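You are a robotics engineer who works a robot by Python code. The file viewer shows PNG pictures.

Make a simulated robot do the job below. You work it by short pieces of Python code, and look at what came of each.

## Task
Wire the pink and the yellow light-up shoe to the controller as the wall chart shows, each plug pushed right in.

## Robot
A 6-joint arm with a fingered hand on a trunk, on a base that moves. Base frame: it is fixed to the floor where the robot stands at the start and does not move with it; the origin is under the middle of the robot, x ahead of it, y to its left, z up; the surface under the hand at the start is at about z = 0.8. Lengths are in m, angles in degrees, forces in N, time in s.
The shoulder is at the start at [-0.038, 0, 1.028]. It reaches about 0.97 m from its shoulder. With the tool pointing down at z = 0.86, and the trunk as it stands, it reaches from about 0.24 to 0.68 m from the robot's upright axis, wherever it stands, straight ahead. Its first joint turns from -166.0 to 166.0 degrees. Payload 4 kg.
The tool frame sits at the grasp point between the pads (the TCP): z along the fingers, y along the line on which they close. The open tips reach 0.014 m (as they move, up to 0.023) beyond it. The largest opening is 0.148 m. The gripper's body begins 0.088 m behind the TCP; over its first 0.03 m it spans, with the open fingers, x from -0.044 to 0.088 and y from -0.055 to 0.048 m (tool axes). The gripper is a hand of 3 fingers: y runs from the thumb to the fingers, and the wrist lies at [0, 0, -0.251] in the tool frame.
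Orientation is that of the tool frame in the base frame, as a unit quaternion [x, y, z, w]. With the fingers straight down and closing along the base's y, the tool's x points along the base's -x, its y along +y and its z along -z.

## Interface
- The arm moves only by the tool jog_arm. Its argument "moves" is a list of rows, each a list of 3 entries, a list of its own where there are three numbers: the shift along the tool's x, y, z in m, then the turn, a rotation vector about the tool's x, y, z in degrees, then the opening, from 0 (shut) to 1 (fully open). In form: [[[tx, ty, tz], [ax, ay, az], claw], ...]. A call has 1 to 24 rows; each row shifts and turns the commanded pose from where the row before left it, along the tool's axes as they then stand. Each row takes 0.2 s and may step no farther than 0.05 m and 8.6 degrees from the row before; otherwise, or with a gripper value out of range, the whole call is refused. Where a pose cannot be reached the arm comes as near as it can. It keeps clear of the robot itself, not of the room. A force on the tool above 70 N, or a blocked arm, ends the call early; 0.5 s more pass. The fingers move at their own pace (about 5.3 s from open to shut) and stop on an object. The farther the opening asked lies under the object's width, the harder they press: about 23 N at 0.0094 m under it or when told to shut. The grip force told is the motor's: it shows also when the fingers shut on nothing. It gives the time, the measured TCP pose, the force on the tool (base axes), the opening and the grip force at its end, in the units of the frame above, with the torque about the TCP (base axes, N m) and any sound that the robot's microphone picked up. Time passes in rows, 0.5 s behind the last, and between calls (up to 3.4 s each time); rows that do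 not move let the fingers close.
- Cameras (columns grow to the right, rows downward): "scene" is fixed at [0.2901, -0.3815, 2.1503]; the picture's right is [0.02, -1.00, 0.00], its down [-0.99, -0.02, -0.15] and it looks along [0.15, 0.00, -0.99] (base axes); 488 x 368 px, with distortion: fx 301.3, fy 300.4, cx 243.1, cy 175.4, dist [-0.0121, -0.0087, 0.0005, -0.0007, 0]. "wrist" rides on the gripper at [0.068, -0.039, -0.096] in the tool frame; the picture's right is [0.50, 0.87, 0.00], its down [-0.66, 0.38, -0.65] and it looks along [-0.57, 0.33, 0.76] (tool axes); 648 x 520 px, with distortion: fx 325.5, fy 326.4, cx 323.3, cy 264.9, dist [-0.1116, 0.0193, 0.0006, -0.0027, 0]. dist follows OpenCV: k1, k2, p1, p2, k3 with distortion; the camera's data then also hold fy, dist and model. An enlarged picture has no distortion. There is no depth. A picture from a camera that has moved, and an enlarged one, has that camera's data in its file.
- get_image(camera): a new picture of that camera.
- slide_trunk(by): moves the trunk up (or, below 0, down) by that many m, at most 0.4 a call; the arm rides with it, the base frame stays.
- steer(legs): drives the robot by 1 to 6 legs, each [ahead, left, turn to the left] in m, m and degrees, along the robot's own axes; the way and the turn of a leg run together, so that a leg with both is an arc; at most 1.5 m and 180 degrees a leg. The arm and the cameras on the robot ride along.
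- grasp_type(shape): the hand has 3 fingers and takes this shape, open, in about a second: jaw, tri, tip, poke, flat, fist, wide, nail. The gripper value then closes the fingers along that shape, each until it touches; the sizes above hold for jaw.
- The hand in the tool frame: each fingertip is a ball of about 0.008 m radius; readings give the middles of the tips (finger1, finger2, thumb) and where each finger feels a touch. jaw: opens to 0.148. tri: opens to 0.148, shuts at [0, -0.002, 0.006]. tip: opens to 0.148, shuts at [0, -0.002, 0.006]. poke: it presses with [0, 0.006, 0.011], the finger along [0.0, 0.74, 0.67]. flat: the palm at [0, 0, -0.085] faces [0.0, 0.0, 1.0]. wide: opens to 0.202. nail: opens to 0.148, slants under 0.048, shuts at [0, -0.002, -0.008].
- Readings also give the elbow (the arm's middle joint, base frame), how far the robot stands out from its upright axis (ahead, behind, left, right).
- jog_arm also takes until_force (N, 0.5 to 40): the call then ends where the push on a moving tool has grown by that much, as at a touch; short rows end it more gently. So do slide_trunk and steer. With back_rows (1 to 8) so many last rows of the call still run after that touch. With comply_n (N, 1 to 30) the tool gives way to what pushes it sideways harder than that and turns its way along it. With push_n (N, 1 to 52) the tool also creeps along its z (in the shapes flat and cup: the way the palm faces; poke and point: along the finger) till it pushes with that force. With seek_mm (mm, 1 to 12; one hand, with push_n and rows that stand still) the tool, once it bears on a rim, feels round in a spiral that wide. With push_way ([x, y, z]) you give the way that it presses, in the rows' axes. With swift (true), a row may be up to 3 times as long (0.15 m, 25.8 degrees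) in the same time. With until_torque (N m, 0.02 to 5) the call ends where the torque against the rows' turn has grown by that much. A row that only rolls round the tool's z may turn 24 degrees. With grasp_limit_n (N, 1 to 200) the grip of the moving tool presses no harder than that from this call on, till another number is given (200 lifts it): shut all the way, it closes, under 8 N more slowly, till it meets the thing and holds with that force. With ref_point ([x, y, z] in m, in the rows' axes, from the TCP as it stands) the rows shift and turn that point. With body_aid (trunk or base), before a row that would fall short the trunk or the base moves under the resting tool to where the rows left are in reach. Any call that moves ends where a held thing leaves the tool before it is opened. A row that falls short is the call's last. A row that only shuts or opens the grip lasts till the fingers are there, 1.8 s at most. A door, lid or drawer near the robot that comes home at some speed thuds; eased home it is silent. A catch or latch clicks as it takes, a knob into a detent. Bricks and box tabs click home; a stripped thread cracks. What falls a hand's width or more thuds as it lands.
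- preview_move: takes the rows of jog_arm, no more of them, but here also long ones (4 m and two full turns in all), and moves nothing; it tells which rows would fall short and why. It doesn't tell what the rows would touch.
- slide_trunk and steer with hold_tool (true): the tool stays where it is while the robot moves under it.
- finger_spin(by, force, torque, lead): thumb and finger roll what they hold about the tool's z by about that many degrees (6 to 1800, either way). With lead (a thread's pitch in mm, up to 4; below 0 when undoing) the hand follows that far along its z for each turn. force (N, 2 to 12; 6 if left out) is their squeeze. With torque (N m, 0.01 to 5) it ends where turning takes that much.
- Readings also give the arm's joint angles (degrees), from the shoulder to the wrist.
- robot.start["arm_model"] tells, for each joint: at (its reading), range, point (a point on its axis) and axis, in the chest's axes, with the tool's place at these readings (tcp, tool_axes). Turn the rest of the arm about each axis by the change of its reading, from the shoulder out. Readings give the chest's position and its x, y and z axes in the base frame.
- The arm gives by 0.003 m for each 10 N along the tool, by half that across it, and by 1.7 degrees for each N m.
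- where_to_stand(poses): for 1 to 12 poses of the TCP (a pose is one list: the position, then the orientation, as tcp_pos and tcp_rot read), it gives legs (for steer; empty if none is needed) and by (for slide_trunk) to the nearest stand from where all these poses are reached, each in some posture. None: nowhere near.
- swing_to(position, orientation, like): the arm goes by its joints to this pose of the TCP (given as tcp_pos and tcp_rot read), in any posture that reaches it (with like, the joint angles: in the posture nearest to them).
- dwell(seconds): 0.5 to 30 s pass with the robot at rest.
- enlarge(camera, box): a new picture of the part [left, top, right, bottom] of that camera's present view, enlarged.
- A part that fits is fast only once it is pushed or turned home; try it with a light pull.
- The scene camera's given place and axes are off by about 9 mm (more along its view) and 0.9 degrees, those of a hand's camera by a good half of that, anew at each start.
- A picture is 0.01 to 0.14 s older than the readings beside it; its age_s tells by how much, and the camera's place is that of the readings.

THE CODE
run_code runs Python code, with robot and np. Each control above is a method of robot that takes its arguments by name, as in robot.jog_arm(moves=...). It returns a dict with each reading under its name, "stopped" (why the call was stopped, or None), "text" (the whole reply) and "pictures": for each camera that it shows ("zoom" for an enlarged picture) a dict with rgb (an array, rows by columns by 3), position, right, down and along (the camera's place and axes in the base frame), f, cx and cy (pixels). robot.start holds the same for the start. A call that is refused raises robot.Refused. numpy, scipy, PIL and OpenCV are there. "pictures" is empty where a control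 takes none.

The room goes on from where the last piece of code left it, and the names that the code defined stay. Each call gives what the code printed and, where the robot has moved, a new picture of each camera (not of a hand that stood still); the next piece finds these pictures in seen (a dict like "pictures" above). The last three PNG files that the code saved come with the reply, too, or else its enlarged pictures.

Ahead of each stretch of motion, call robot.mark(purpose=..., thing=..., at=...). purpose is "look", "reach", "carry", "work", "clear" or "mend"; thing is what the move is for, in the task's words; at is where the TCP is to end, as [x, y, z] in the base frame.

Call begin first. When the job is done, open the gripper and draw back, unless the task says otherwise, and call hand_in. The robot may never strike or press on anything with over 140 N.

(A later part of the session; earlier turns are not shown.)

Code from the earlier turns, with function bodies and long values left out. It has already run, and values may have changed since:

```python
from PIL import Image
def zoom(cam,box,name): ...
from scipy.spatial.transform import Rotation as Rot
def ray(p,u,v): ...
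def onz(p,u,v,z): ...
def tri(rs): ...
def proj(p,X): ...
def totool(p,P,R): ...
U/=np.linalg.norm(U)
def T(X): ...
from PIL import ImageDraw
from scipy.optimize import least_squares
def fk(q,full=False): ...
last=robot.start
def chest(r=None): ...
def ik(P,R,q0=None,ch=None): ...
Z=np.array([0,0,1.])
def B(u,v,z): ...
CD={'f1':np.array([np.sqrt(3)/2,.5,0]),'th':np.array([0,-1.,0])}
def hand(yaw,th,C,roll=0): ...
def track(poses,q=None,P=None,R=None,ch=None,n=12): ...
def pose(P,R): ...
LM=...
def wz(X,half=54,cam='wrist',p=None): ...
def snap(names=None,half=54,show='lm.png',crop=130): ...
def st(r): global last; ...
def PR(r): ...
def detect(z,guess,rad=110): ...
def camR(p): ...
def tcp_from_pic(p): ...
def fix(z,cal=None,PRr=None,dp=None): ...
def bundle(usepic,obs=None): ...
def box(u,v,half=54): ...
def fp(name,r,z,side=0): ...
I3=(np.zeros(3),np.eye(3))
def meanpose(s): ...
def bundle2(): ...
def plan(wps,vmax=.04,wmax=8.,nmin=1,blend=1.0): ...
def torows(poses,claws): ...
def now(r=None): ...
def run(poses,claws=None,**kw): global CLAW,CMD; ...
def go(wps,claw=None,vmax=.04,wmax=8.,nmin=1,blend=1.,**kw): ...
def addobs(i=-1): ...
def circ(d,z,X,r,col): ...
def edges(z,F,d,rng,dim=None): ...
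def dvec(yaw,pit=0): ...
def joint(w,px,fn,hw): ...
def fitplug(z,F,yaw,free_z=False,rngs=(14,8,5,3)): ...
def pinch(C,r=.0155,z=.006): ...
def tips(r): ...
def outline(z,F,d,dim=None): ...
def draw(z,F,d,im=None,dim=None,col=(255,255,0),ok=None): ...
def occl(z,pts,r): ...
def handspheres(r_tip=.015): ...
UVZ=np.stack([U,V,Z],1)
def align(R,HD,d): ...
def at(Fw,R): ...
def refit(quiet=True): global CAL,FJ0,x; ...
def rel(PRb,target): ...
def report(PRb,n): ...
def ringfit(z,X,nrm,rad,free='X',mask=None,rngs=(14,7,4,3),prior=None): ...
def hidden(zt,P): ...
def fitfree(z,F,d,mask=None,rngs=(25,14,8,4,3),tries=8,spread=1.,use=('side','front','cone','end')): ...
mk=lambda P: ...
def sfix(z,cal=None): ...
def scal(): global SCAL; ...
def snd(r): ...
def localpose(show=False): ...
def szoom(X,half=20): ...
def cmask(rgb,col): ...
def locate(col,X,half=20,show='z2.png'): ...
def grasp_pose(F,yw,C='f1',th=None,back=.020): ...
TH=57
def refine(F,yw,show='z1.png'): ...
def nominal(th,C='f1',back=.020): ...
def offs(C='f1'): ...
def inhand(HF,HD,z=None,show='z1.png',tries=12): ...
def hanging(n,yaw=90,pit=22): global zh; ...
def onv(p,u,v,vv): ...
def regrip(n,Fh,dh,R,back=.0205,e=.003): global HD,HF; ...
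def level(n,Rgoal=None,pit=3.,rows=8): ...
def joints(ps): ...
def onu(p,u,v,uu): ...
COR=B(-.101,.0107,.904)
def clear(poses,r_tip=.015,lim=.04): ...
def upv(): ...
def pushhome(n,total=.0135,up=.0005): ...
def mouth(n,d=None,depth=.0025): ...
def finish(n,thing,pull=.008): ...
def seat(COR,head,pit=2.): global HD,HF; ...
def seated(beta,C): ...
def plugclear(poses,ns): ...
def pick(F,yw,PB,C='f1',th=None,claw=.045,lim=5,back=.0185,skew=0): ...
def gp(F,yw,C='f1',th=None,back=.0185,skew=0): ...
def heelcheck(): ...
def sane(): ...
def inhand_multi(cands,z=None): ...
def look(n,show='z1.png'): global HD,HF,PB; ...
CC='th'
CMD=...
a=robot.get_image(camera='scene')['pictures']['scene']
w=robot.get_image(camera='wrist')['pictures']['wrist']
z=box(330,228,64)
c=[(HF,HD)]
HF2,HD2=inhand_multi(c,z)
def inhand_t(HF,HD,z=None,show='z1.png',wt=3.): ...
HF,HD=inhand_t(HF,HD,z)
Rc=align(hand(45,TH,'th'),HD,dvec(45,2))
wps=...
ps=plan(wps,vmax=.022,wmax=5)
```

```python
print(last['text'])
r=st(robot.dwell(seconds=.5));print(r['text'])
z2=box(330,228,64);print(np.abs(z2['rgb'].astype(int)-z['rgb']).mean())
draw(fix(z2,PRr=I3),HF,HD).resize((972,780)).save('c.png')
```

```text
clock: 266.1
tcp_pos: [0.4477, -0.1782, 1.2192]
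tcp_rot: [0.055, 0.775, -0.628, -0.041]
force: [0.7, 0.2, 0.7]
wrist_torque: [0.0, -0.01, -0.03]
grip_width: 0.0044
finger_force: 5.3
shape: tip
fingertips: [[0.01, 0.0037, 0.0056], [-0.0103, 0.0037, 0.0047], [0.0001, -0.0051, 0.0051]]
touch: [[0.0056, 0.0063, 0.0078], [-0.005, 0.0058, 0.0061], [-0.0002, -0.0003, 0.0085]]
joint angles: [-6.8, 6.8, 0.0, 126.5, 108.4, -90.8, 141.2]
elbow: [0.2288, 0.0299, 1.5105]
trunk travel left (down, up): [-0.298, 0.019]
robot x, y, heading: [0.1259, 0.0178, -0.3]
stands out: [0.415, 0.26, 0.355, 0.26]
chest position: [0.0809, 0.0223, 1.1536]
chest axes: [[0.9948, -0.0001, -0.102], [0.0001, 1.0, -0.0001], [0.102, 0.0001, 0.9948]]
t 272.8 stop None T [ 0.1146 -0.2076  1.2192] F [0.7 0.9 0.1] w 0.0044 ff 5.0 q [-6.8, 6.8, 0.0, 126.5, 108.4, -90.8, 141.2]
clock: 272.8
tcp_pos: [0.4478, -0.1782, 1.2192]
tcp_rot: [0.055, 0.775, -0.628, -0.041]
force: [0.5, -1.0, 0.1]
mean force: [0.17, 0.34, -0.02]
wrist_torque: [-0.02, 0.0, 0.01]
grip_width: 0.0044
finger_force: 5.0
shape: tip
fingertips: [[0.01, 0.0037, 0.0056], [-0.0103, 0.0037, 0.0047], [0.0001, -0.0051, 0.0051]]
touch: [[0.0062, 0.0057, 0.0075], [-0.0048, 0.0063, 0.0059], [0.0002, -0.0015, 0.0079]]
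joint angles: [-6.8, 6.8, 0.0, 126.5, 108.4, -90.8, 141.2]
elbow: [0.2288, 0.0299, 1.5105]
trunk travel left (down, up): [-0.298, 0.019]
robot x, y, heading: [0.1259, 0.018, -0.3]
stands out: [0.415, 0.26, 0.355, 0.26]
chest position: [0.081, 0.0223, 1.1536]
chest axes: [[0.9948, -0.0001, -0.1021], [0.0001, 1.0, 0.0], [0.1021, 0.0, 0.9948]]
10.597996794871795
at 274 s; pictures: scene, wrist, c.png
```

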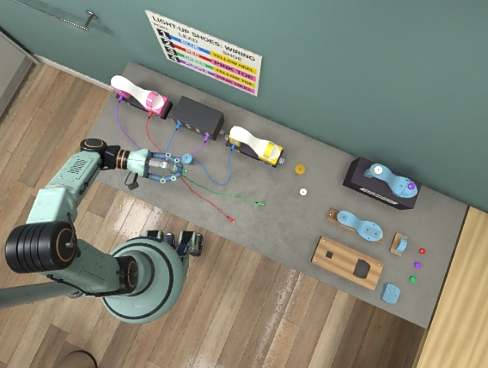

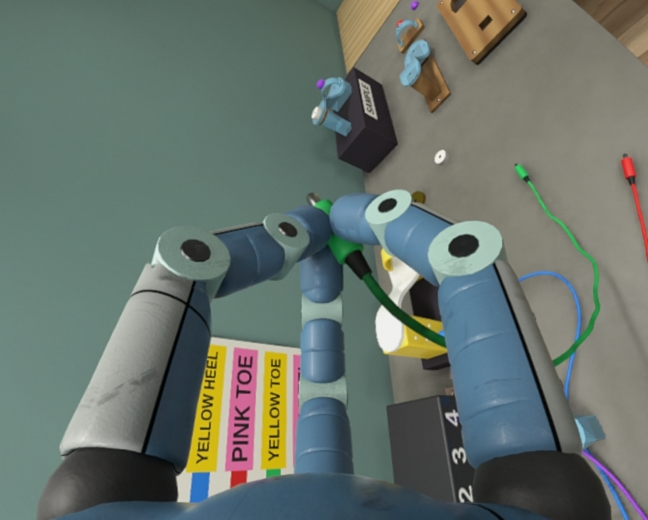

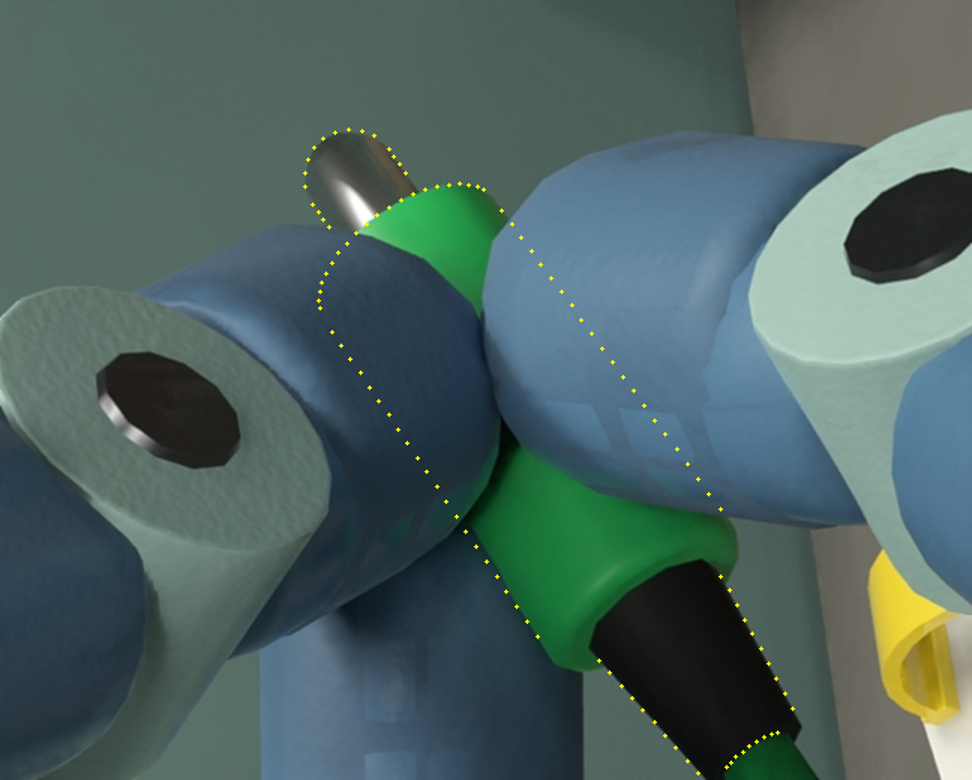

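```python
wps=[(B(-.09,-.215,1.04),hand(25,66,'th')),(B(-.14,-.08,.975),hand(40,58,'th')),at(COR+dvec(45)*.016+Z*.04,Rc),at(COR+dvec(45)*.018+Z*.02,Rc)]
ps=plan(wps,vmax=.018,wmax=4);clear(ps,.0133);ok_=joints(ps)
if ok_:
    robot.mark(purpose='carry',thing='green lead plug',at=list(map(float,ps[-1][0])))
    r=run(ps);tips(r);print(r['fingertips'])
    HF,HD=inhand_t(HF,HD);sane();offs(CC);heelcheck()
    Image.fromarray(szoom(B(0,-.1,.85),70)['rgb']).save('z2.png')
```

```text
clear {'ctrl': (0.0143, 33, 9), 'ptoe': (0.0349, 33, 13), 'pstrap': (0.0335, 33, 15)} 34
joints min [-28.   7.  93. 101. -91. 138.] max [ -7.  47. 127. 122. -55. 155.] end [-11.  47.  93. 101. -55. 138.] step 2.0 err 0.0
t 279.7 stop None T [-0.1291 -0.1058  0.9891] F [ 0.6 -0.1 -0.5] w 0.0044 ff 5.0 q [-22.3, 40.2, 0.0, 101.5, 112.7, -71.1, 145.4]
   off mm [-0.1  1.3 -0. ] deg [-0.21 -0.15 -0.  ]
t 283.1 stop None T [-0.1021  0.0088  0.9341] F [-0.2  0.1 -0.4] w 0.0043 ff 4.9 q [-10.7, 47.6, 0.0, 92.8, 100.8, -55.4, 138.4]
   off mm [ 0.1  0.3 -1.1] deg [ 0.12 -0.06 -0.04]
   tips [array([-0.0932,  0.0035,  0.9278]), array([-0.1091,  0.0174,  0.9263]), array([-0.0973,  0.0137,  0.9353])]
   touch [(array([-0.0963,  0.0068,  0.9252]), array([-4.5,  2. ,  1.7])), (array([-0.1058,  0.0133,  0.9267]), array([ 5.2,  0.1, -0.8])), (array([-0.097 ,  0.013 ,  0.9293]), array([0.6, 5.1, 3.2]))]
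[[0.01, 0.0037, 0.0056], [-0.0111, 0.0054, 0.0059], [0.0001, -0.0051, 0.0051]]
touch fit: score 39.7 med 0.43 touch err mm [1.  0.8 1.1] F [-0.0001 -0.0024  0.0233] d [ 0.0364 -0.5883  0.8078]
   touch radii [6.9 6.7 7. ]
   pinch above axis mm 4.7 behind front 18.3 | top finger above 12.8 behind 13.2 beta 36.1
heel top [ 0.0346 -0.1234  0.877 ] 0.0224
at 283 s; pictures: scene, wrist, z1.png, z2.png
```

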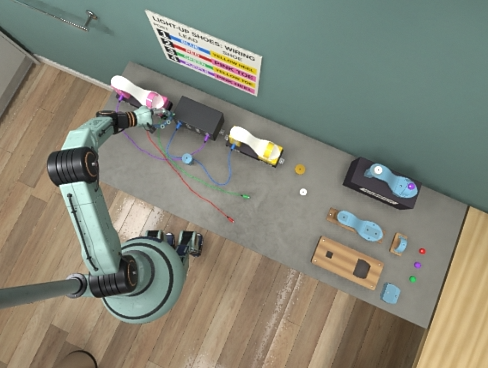

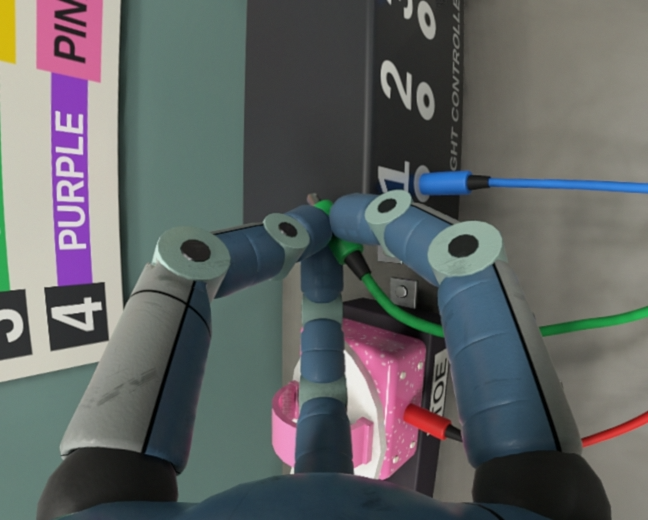

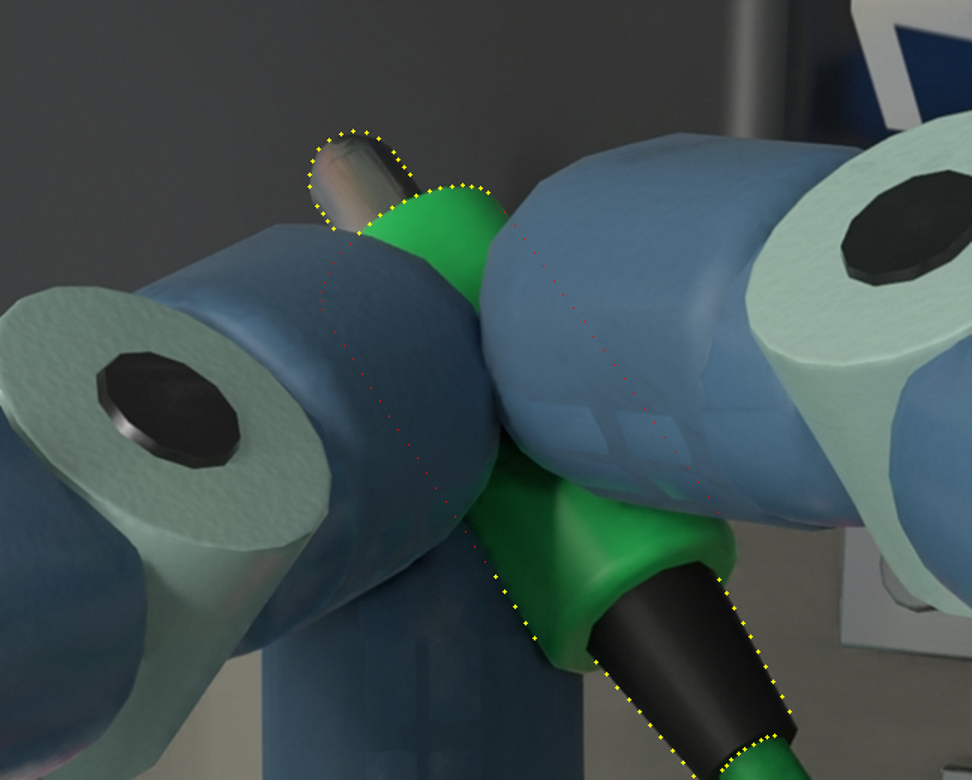

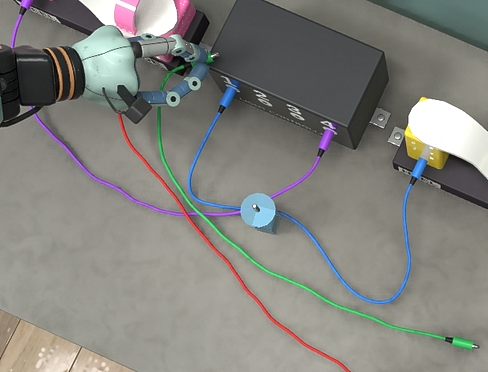

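```python
PB=localpose();m=now();print(T(PB[0]),T(m[0]),T(CMD[0]));print('front',T(PB[0]+PB[1]@HF),(PB[1]@HD)@UVZ)
w=fix(robot.get_image(camera='wrist')['pictures']['wrist'],PRr=PB);im=Image.fromarray(w['rgb']).resize((1296,1040));dr=ImageDraw.Draw(im)
for X in [COR,LM['p1'],LM['p2'],LM['p3']]+[COR+U*s for s in np.arange(0,.12,.01)]:
    p=proj(w,X)[0]*2+.5;dr.ellipse([p[0]-2,p[1]-2,p[0]+2,p[1]+2],fill=(255,255,0))
im.save('a.png')
```

```text
[-0.102   0.0078  0.9339] [-0.1022  0.0085  0.9341] [-0.1022  0.0083  0.9352]
front [-0.0881  0.0229  0.9225] [0.7075 0.7065 0.0192]
at 283 s; pictures: a.png
```

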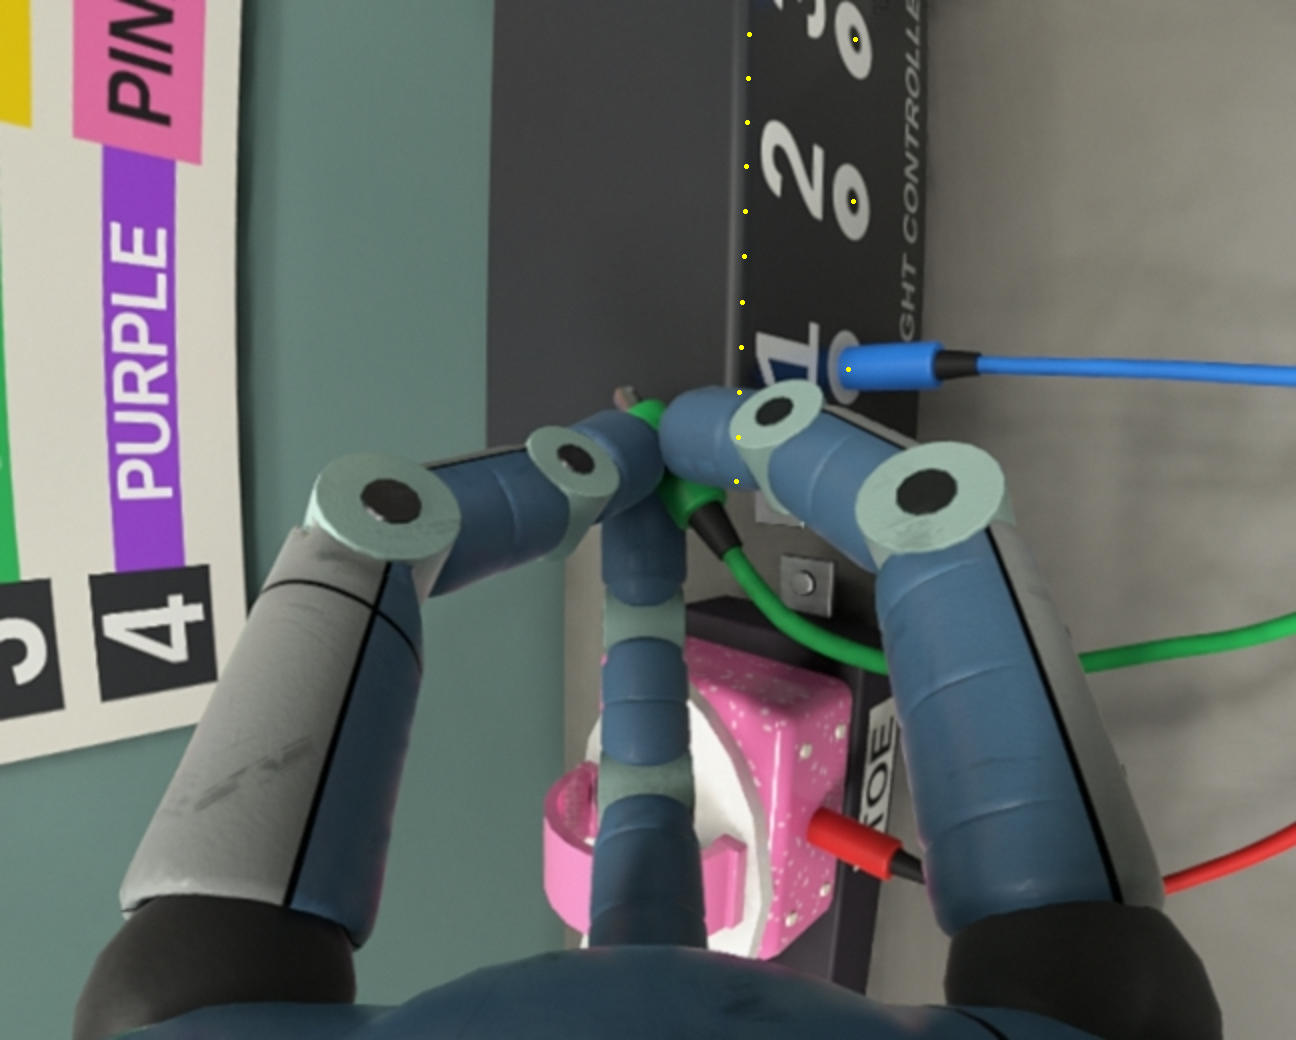

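```python
r=seat(COR,45,pit=0.)
def cands(C):
    out=[]
    for be in(28,34,40):
        for yw in(-8,0,8):
            hf,hd=seated(be,C);up=CD[C]-(CD[C]@hd)*hd;up/=np.linalg.norm(up);h2=Rot.from_rotvec(up*np.radians(yw)).apply(hd);out.append((hf-hd*.02+h2*.019,h2))
    return out
z=box(325,226,66);HF,HD=inhand_multi(cands(CC)+[(HF,HD)],z);sane();offs(CC);print(last['touch'],last['fingertips'])
```

```text
t 285.3 stop stopped in row 7: the force on the tool changed by as much as was asked; the commanded pose now lies on the row's line, as far along as the tool got T [-0.1045  0.0083  0.9208] F [0.8 1.7 0.6] w 0.0043 ff 5.3 q [-10.4, 49.0, 0.0, 91.8, 101.3, -54.4, 138.3]
   off mm [-1.8 -1.1  2.3] deg [ 0.01 -0.15 -0.12]
   tips [array([-0.0953,  0.0026,  0.9146]), array([-0.1111,  0.0175,  0.9143]), array([-0.0989,  0.0138,  0.9238])]
   touch [(array([-0.0979,  0.0052,  0.9124]), array([-3.7,  1.7,  1.4])), (array([-0.1072,  0.0135,  0.9135]), array([5.5, 0.9, 0.3])), (array([-0.0995,  0.0131,  0.9177]), array([0.1, 5.5, 2.8]))]
t 288.2 stop None T [-0.1036  0.0101  0.9109] F [ 0.6 -1.6  3.9] w 0.018 ff 0.1 q [-10.4, 50.2, 0.0, 91.5, 100.6, -54.3, 139.3]
   off mm [ 0.4  1.4 -3.2] deg [ 0.05 -0.07  0.02]
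   tips [array([-0.0929, -0.0009,  0.9013]), array([-0.1146,  0.0186,  0.9012]), array([-0.0922,  0.0214,  0.9224])]
   touch [None, None, (array([-0.0927,  0.0206,  0.9167]), array([0.1, 5.1, 2.6]))]
t 289.6 stop None T [-0.1032  0.0103  0.9109] F [0.9 0.2 4. ] w 0.0137 ff 3.7 q [-10.4, 50.2, 0.0, 91.5, 100.5, -54.3, 139.4]
   off mm [ 0.4  0.1 -0. ] deg [ 0.12 -0.03 -0.02]
   tips [array([-0.0952,  0.0028,  0.9032]), array([-0.1095,  0.0165,  0.904 ]), array([-0.0934,  0.0205,  0.9223])]
   touch [(array([-0.0963,  0.0069,  0.9065]), array([-3.6, -4. , -0.1])), (array([-0.1041,  0.0137,  0.908 ]), array([ 5.9, -4.2, -1. ])), (array([-0.092 ,  0.0208,  0.9174]), array([0.8, 3.4, 3.8]))]
[[0.0104, 0.0059, 0.0054], [-0.0094, 0.0051, 0.0051], [-0.0003, -0.0179, 0.0057]] -0.011893414063309793
in hand: score 24.3 of 62 med 0.23 shift mm [ 0.9 -1.4  1.2] turn 46.7 F [ 0.0039 -0.0176  0.0065] d [ 0.192  -0.9726  0.1314]
   pinch above axis mm -1.9 behind front 23.3 | top finger above 3.9 behind 0.6 beta 82.3
in hand: score 36.9 of 65 med 0.21 shift mm [ 0. -0.  0.] turn 0.1 F [-0.0036 -0.0174  0.0222] d [-0.1848 -0.6455  0.7411]
   touch radii [6.5 5.  6.5]
   pinch above axis mm -6.2 behind front 28.1 | top finger above 11.2 behind 12.5 beta 41.1
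[[0.0068, 0.0019, 0.0053], [-0.0035, 0.0009, 0.0041], [0.0005, -0.0145, 0.0095]] [[0.0104, 0.0059, 0.0054], [-0.0094, 0.0051, 0.0051], [-0.0003, -0.0179, 0.0057]]
at 290 s; pictures: scene, wrist, z1.png
```

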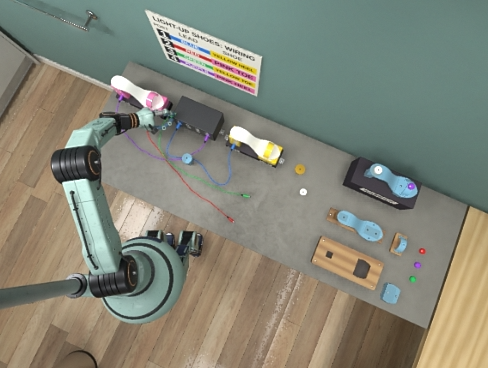

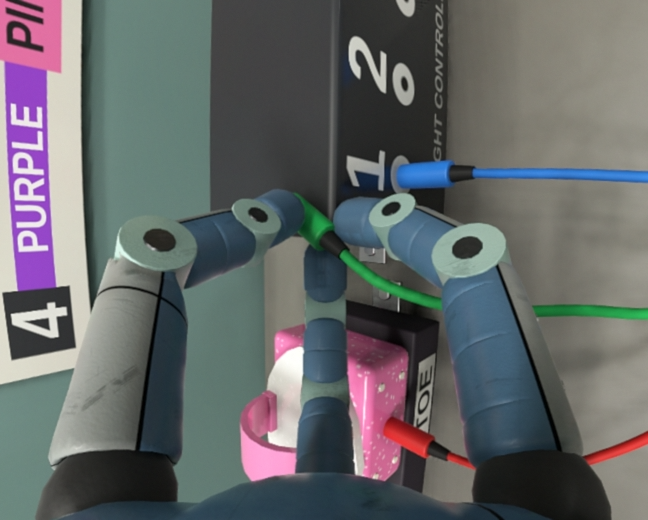

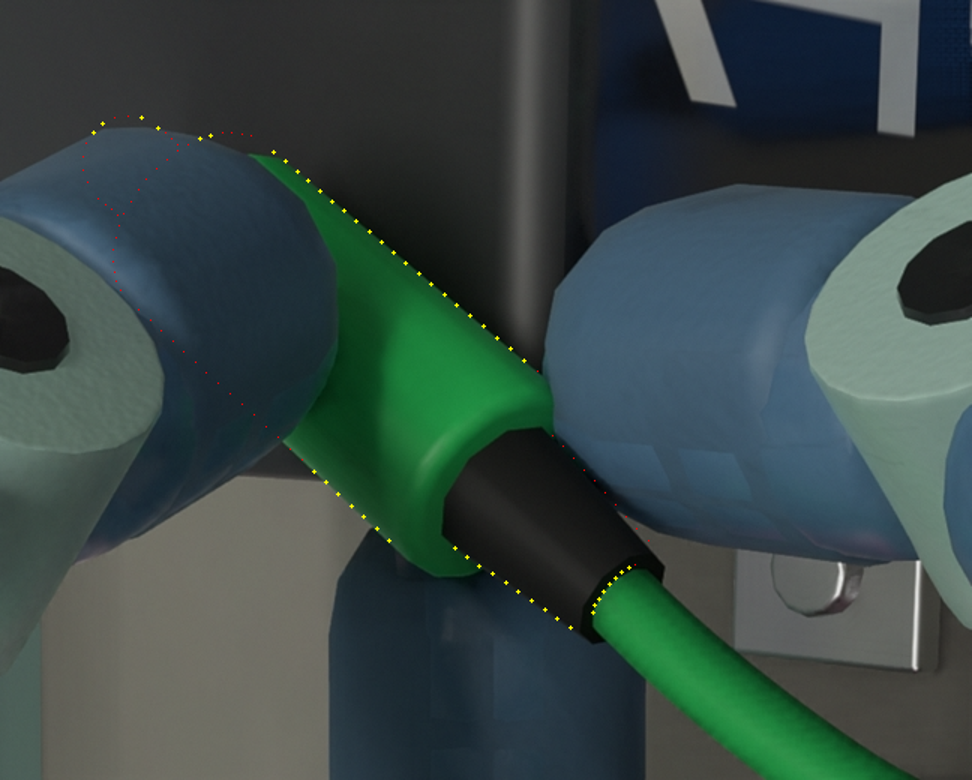

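```python
PB=localpose();print('fit world',T(PB[0]+PB[1]@HF),(PB[1]@HD)@UVZ);print([T(PB[0]+PB[1]@np.array(t)) for t in last['fingertips']])
zz=box(320,225,54);Image.fromarray(zz['rgb']).resize((1296,1040)).save('a.png')
zs=szoom(COR+dvec(45)*.015,14);draw(zs,PB[0]+PB[1]@HF,PB[1]@HD,ok=np.zeros(200,bool)).resize((976,736)).save('b.png')
```

```text
fit world [-0.0861  0.032   0.9124] [0.5321 0.8421 0.0883]
[array([-0.0945,  0.0025,  0.9034]), array([-0.1089,  0.0162,  0.9042]), array([-0.0927,  0.0202,  0.9225])]
at 290 s; pictures: a.png, b.png
```

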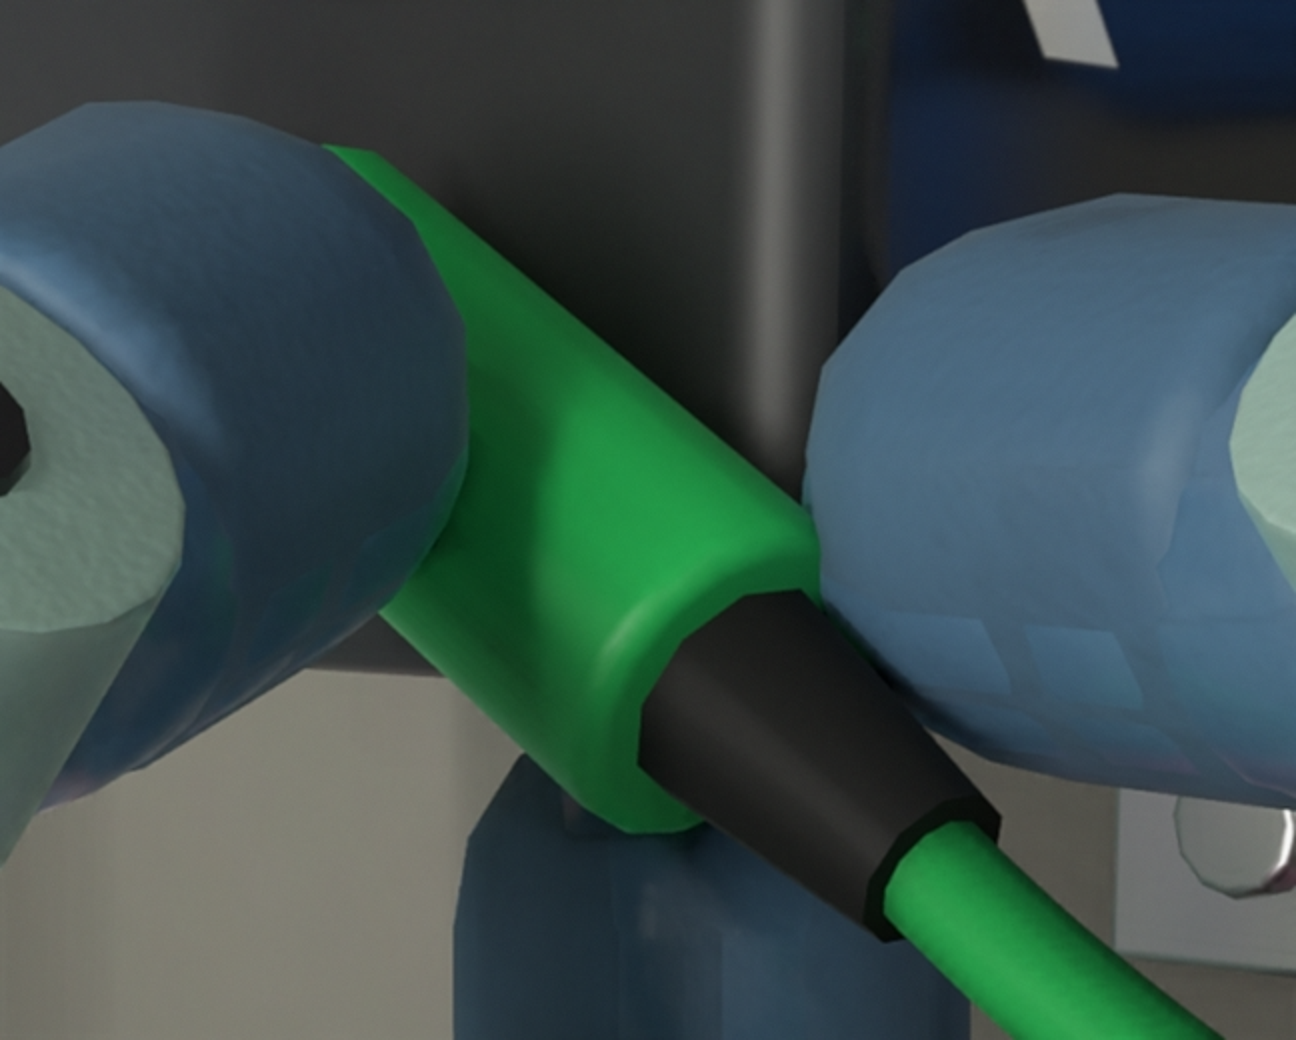

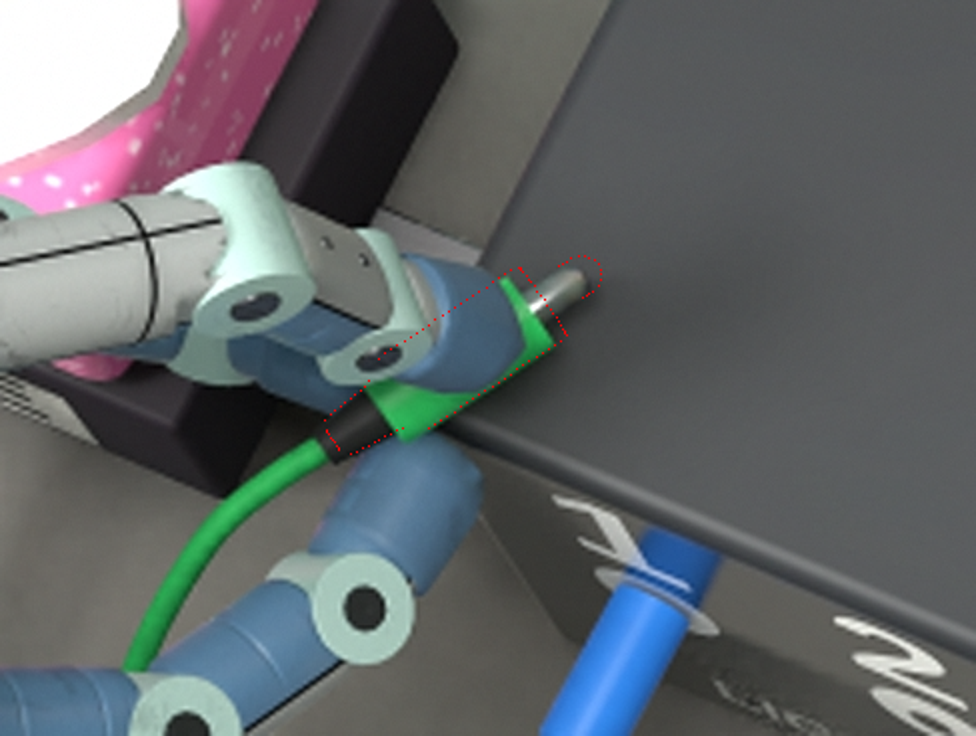

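```python
def flatfit(PB,F,yw,z0,z=None,show='z1.png'):
    z=z or box(320,225,56);zt=fix(z,PRr=I3);zw=fix(z,PRr=PB);mk=lambda P:occl(zt,(P-PB[0])@PB[1],last);res=[];rs=np.random.RandomState(1)
    for tr in range(24):
        y=np.array([*T(F)[:2],z0,yw])+(rs.randn(4)*[.001,.001,.0003,3] if tr else 0)
        for rng in(20,12,8,6,4,3):
            e,n,ok,K=edges(zw,B(*y[:3]),dvec(y[3]),rng);ok&=~mk(outline(zw,B(*y[:3]),dvec(y[3]))[0])
            if rng>5:ok&=(K!='pin')&(K!='tip')
            s=least_squares(lambda y:np.r_[((proj(zw,outline(zw,B(*y[:3]),dvec(y[3]))[0])-e)*n).sum(1)[ok],np.full(4,(y[2]-z0)/.002*(rng/3)**2)],y,x_scale=[1e-3]*3+[1],loss='soft_l1' if rng>5 else 'cauchy',f_scale=rng/5,max_nfev=12);y=s.x
        res.append((np.exp(-s.fun[:-4]**2/.5).sum(),y,ok))
    res.sort(key=lambda t:-t[0])
    for sc,y,ok in res[:6]:print(round(sc,1),y.round(4),ok.sum())
    sc,y,ok=res[0];draw(zw,B(*y[:3]),dvec(y[3]),ok=ok).resize((972,780)).save(show);return B(*y[:3]),y[3]
Fg,ywg=flatfit(PB,B(-.087,.030,.91),55,.910)
HF,HD=PB[1].T@(Fg-PB[0]),PB[1].T@dvec(ywg);sane();offs(CC)
for t in last['fingertips']:
    t=np.array(t);print('behind',round((HF-t)@HD*1000,1),'radial',round(np.linalg.norm(np.cross(t-HF,HD))*1000,1))
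```

```text
31.7 [-0.0874  0.0315  0.9107 60.0445] 50
31.4 [-0.0874  0.0315  0.9107 60.0407] 50
31.3 [-0.0874  0.0315  0.9107 60.0288] 50
31.3 [-0.0874  0.0315  0.9107 60.0189] 51
31.1 [-0.0874  0.0315  0.9107 60.0249] 50
30.8 [-0.0874  0.0315  0.9107 60.0377] 51
   touch radii [6.6 5.5 7.1]
   pinch above axis mm -7.0 behind front 26.3 | top finger above 11.8 behind 12.4 beta 35.9
behind 28.7 radial 11.0
behind 24.0 radial 12.8
behind 12.4 radial 11.8
at 290 s; pictures: z1.png
```

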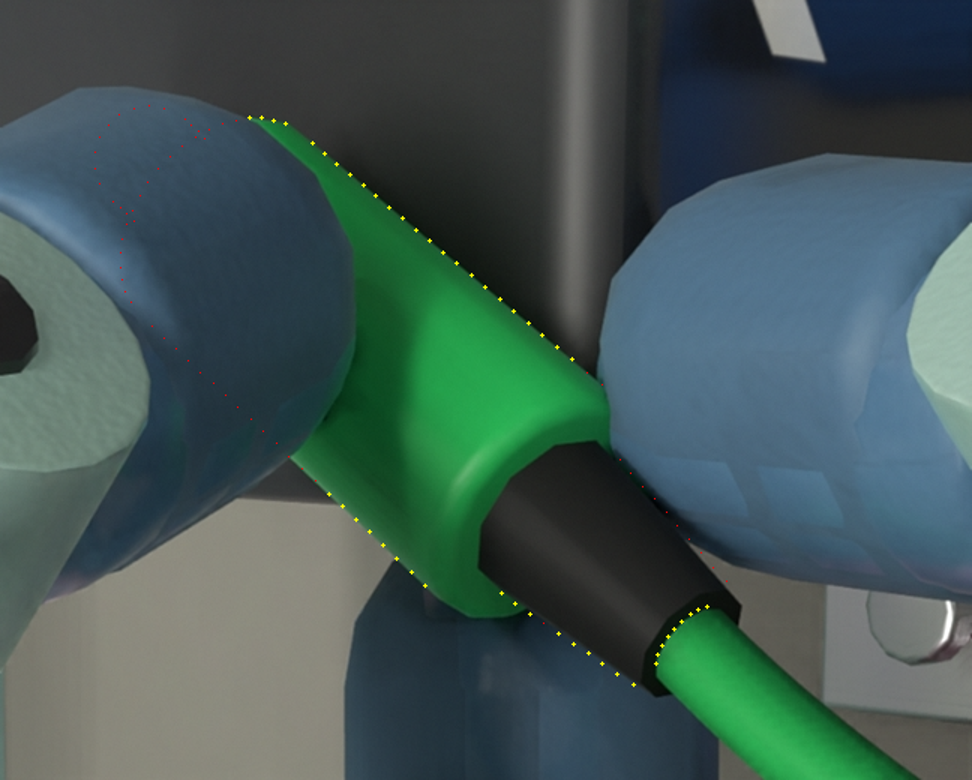

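```python
tb=np.array(last['fingertips'][2]);Rn=hand(58,59.5,'th');Tn=B(-.0955,.0168,T(PB[0]+PB[1]@tb)[2])
tgt=rel(PB,(Tn-Rn@tb,Rn));ps=plan([tgt],vmax=.002,wmax=3);clear(ps,.015);ok_=joints(ps)
if ok_:
    robot.mark(purpose='mend',thing='grip on the green lead plug',at=list(map(float,tgt[0])))
    P0,R0=CMD;dn=list(map(float,R0.T@-Z))
    r=run([(P0,R0)]*2,.105,push_n=4,push_way=dn);tips(r);print(r['fingertips'])
    if r['touch'] and r['touch'][2] is not None:
        tb2=np.array(r['fingertips'][2]);tgt=(tgt[0]+tgt[1]@(tb-tb2),tgt[1]);tgt[0][2]+=(CMD[0]+CMD[1]@tb2)[2]-(tgt[0]+tgt[1]@tb2)[2]
        r=run(plan([tgt],vmax=.002,wmax=3),push_n=4,push_way=dn);tips(r);print(r['fingertips'])
    PB=localpose();Fg,ywg=flatfit(PB,Fg-dvec(55)*.004,62,.9105)
    HF,HD=PB[1].T@(Fg-PB[0]),PB[1].T@dvec(ywg);offs(CC)
def each():
    for t in last['fingertips']:
        t=np.array(t);print('   behind',round((HF-t)@HD*1000,1),'radial',round(np.linalg.norm(np.cross(t-HF,HD))*1000,1),T(PB[0]+PB[1]@t))
each()
```

```text
clear {'ctrl': (0.0021, 0, 0), 'ptoe': (0.0101, 3, 13), 'pstrap': (0.0283, 0, 16)} 7
joints min [-11.  49.  92.  81. -54. 140.] max [-10.  50. 101. 100. -53. 152.] end [-11.  49. 101.  81. -53. 152.] step 4.0 err 0.0
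t 290.3 stop None T [-0.1038  0.01    0.9104] F [-0.4 -0.1  2.5] w 0.0154 ff 0.1 q [-10.4, 50.2, 0.0, 91.5, 100.6, -54.3, 139.4]
   off mm [-0.1 -0.1 -0.5] deg [ 0.08 -0.   -0.03]
   tips [array([-0.0951,  0.0013,  0.9025]), array([-0.1106,  0.0166,  0.9036]), array([-0.0924,  0.022 ,  0.9226])]
   touch [None, None, (array([-0.0921,  0.0216,  0.9172]), array([0.5, 4.5, 3.1]))]
[[0.0117, 0.0064, 0.0052], [-0.01, 0.0051, 0.005], [-0.0004, -0.0199, 0.0071]]
t 292.2 stop None T [-0.103   0.0037  0.9091] F [1.4 0.6 3.7] w 0.016 ff 0.0 q [-10.5, 48.7, 0.0, 101.5, 81.0, -53.1, 151.9]
   off mm [ 1.2  1.  -0.3] deg [-0.12  0.17  0.24]
   tips [array([-0.0934, -0.0002,  0.8992]), array([-0.1113,  0.0107,  0.9018]), array([-0.0953,  0.0171,  0.9228])]
   touch [None, None, (array([-0.0946,  0.0175,  0.9166]), array([0.4, 5. , 3.8]))]
[[0.0109, 0.0073, 0.0065], [-0.01, 0.0051, 0.005], [0.0002, -0.02, 0.0061]]
45.5 [-0.0903  0.029   0.9103 65.0905] 76
45.2 [-0.0903  0.029   0.9103 65.0925] 76
45.2 [-0.0903  0.029   0.9103 65.0897] 76
45.2 [-0.0903  0.029   0.9103 65.0961] 76
45.0 [-0.0903  0.029   0.9103 65.0902] 76
45.0 [-0.0903  0.029   0.9103 65.0951] 76
   pinch above axis mm -9.8 behind front 26.7 | top finger above 12.5 behind 13.1 beta 30.8
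   behind 27.9 radial 15.0 [-0.093  -0.0005  0.8991]
   behind 25.6 radial 13.8 [-0.1109  0.0104  0.9018]
   behind 13.1 radial 12.5 [-0.0949  0.0167  0.9228]
at 292 s; pictures: scene, wrist, z1.png
```

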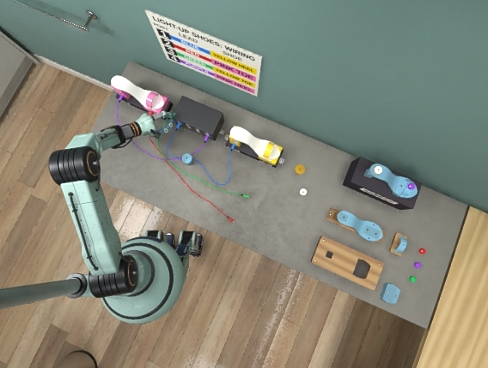

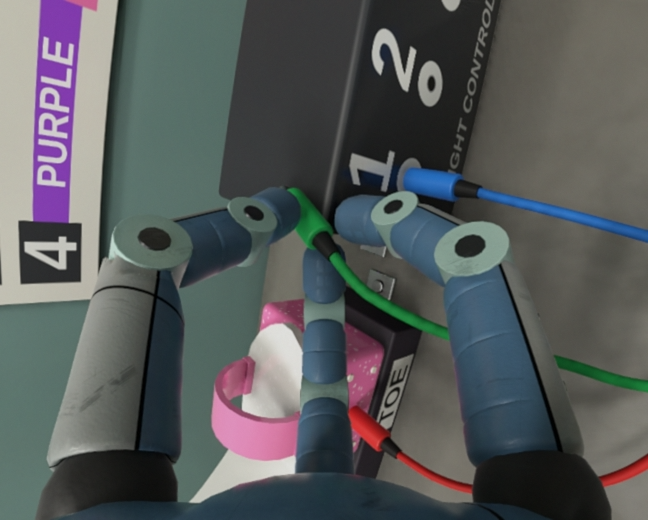

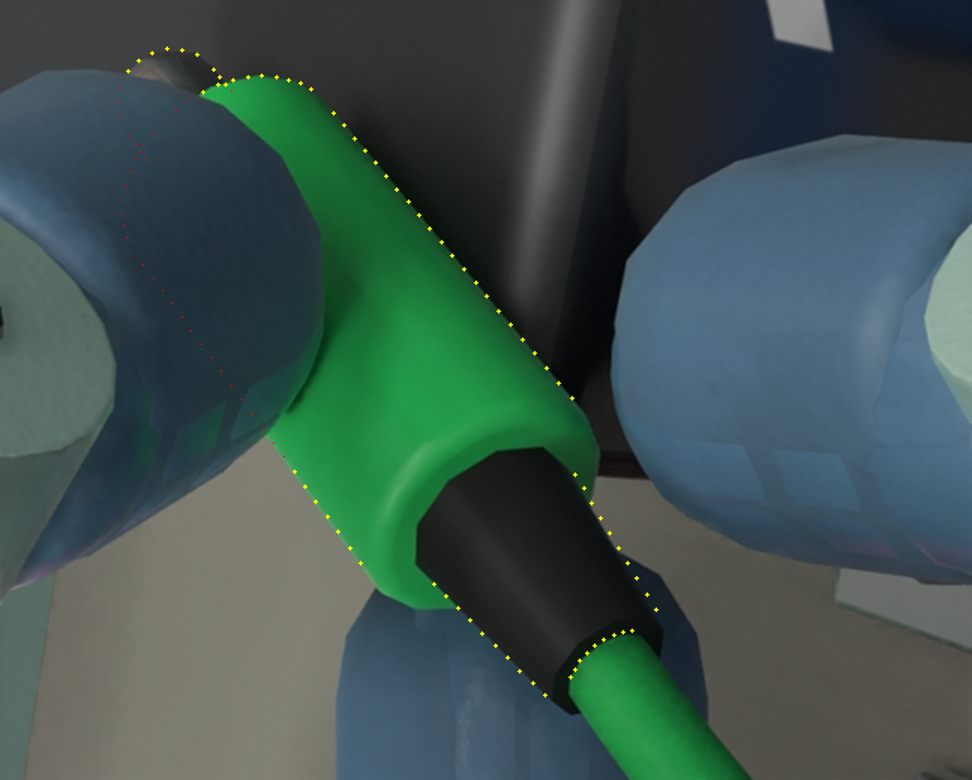

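```python
za=box(320,225,56)
P0,R0=CMD;mv=Z*.0022+dvec(60)*.0008
r=run([(P0+mv*s,R0) for s in(.35,.7,1,1,1)]);tips(r);print(r['fingertips'],r.get('mean force'))
PB=localpose();zb=box(320,225,56);Fg,ywg=flatfit(PB,Fg,ywg,.9105,zb)
HF,HD=PB[1].T@(Fg-PB[0]),PB[1].T@dvec(ywg);offs(CC);each()
Image.fromarray((za['rgb']//2+zb['rgb']//2)).resize((972,780)).save('z2.png')
```

```text
t 293.6 stop None T [-0.1032  0.0025  0.9103] F [0.4 0.3 3.6] w 0.0145 ff 0.0 q [-10.4, 48.4, 0.0, 101.8, 81.0, -53.0, 151.8]
   off mm [ 0.9 -1.7 -1.1] deg [-0.13  0.04 -0.01]
   tips [array([-0.0922, -0.0011,  0.9002]), array([-0.11  ,  0.0097,  0.9029]), array([-0.0952,  0.0156,  0.9221])]
   touch [None, None, (array([-0.0948,  0.0156,  0.9158]), array([0.3, 5.3, 3.4]))]
[[0.0109, 0.0073, 0.0065], [-0.01, 0.0051, 0.005], [-0.0005, -0.018, 0.0061]] [0.76, -0.84, 2.95]
40.5 [-0.0906  0.028   0.91   66.7573] 68
37.6 [-0.0906  0.028   0.9101 66.7476] 74
37.5 [-0.0906  0.028   0.9101 66.7106] 74
37.4 [-0.0906  0.028   0.9101 66.7173] 74
37.4 [-0.0906  0.0279  0.9101 66.7518] 74
37.3 [-0.0906  0.028   0.9101 66.6875] 74
   pinch above axis mm -8.2 behind front 25.6 | top finger above 12.4 behind 12.9 beta 30.9
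   behind 27.1 radial 13.8 [-0.0921 -0.0008  0.9005]
   behind 24.1 radial 12.7 [-0.11    0.0101  0.9031]
   behind 12.9 radial 12.4 [-0.0951  0.016   0.9224]
at 294 s; pictures: scene, wrist, z1.png, z2.png
```

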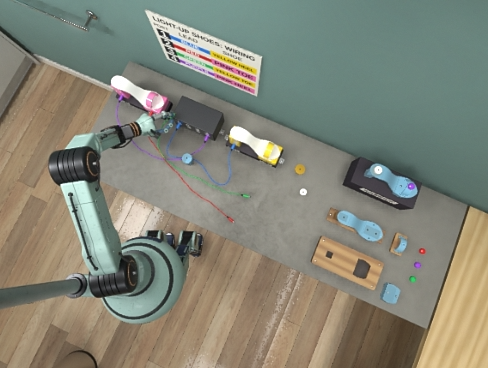

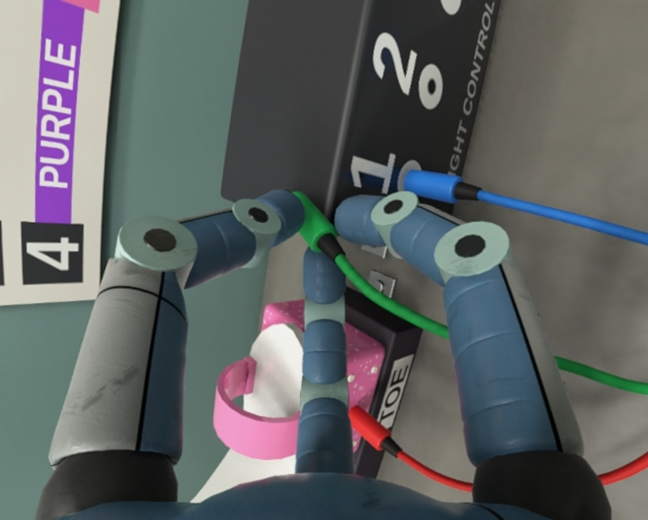

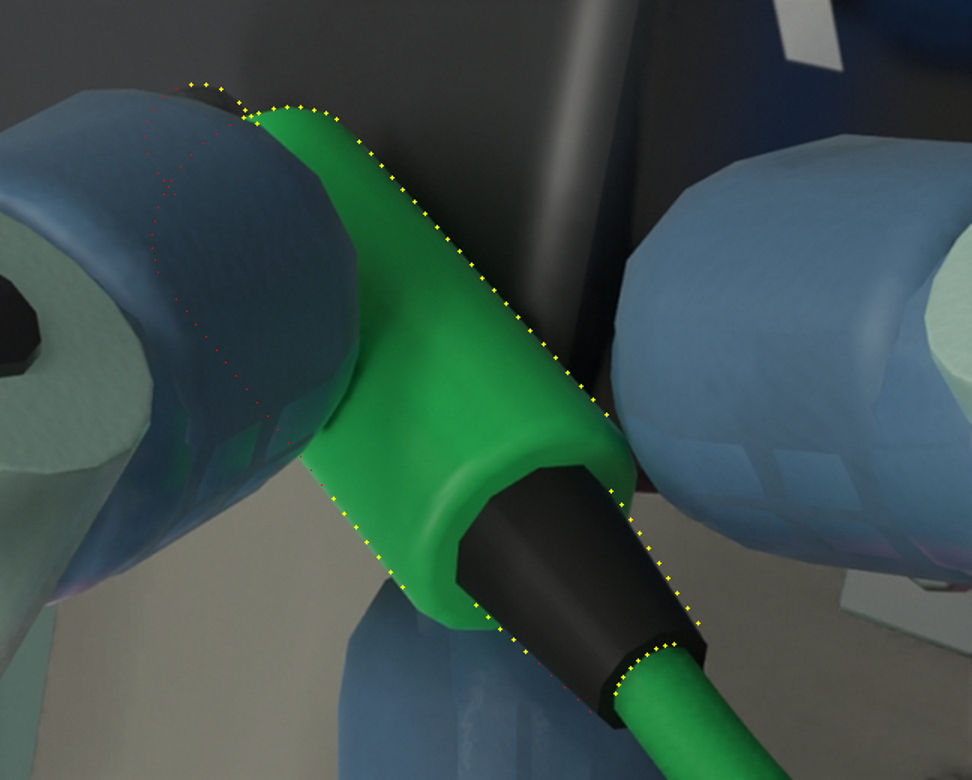

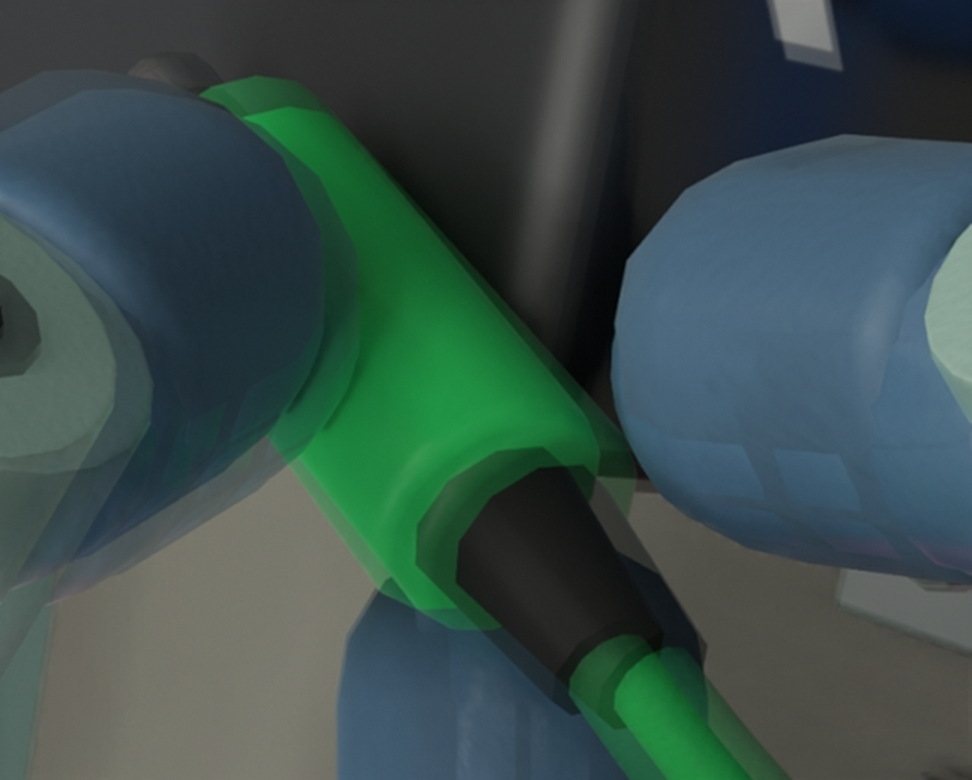

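```python
tb=np.array([0,-.0152,.0058]);Rn=hand(70,59,'th');Tn=B(-.096,.0158,.9224)
tgt=rel(PB,(Tn-Rn@tb,Rn));ps=plan([tgt],vmax=.002,wmax=3);clear(ps,.014);ok_=joints(ps)
if ok_:
    P0,R0=CMD
    r=run([(P0,R0)]*2,[.13,.109]);tips(r);print(r['fingertips'])
    rf=np.hypot(*np.array(r['fingertips'])[:2,:2].T).mean();print('rf',rf)
    if r['touch'] and r['touch'][2] is not None and .0125<rf<.0152:
        r=run(ps);tips(r);print(r['fingertips'])
    PB=localpose();Fg,ywg=flatfit(PB,Fg,ywg+2,.9103)
    HF,HD=PB[1].T@(Fg-PB[0]),PB[1].T@dvec(ywg);offs(CC);each()
```

```text
clear {'ctrl': (0.0004, 6, 0), 'ptoe': (0.0133, 0, 13), 'pstrap': (0.0399, 0, 15)} 7
joints min [-10.  45. 102.  62. -53. 152.] max [ -7.  48. 110.  80. -49. 160.] end [ -7.  45. 110.  62. -49. 160.] step 4.0 err 0.0
t 294.5 stop None T [-0.1033  0.0023  0.9099] F [0.  0.7 0.9] w 0.0161 ff 0.0 q [-10.4, 48.4, 0.0, 101.8, 81.1, -53.0, 151.8]
   off mm [ 0.7 -1.8 -1.5] deg [-0.15  0.06 -0.05]
   tips [array([-0.0917, -0.0023,  0.8999]), array([-0.1106,  0.0092,  0.901 ]), array([-0.0946,  0.0155,  0.9221])]
   touch [None, None, (array([-0.0944,  0.016 ,  0.9154]), array([-0.1,  5.5,  3.9]))]
[[0.0119, 0.0075, 0.006], [-0.0102, 0.0067, 0.0053], [0.0001, -0.0185, 0.0062]]
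rf 0.013134979841791183
t 296.2 stop None T [-0.1016  0.0049  0.9117] F [ 0.   0.7 -0.6] w 0.0149 ff 0.0 q [-7.6, 45.5, 0.0, 109.7, 62.7, -49.4, 159.8]
   off mm [-0.5 -1.  -1.5] deg [ 0.08 -0.11 -0.2 ]
   tips [array([-0.0908,  0.0016,  0.9024]), array([-0.111 ,  0.0079,  0.9045]), array([-0.097 ,  0.0181,  0.9238])]
   touch [None, None, (array([-0.0969,  0.0177,  0.9168]), array([0.2, 6.2, 3.3]))]
[[0.0111, 0.0073, 0.006], [-0.01, 0.0061, 0.004], [-0.0003, -0.0179, 0.0065]]
35.9 [-0.0923  0.0294  0.9105 71.4956] 65
33.0 [-0.0927  0.0314  0.909  71.1972] 76
32.7 [-0.0927  0.0314  0.909  71.1926] 76
32.7 [-0.0927  0.0314  0.909  71.1936] 76
32.6 [-0.0927  0.0314  0.909  71.1892] 76
32.5 [-0.0927  0.0314  0.909  71.1946] 76
   pinch above axis mm -7.0 behind front 26.1 | top finger above 13.4 behind 12.2 beta 30.8
   behind 25.9 radial 13.1 [-0.0906  0.0016  0.9025]
   behind 26.3 radial 12.3 [-0.1108  0.0078  0.9045]
   behind 12.2 radial 13.4 [-0.0968  0.018   0.9239]
at 296 s; pictures: scene, wrist, z1.png
```

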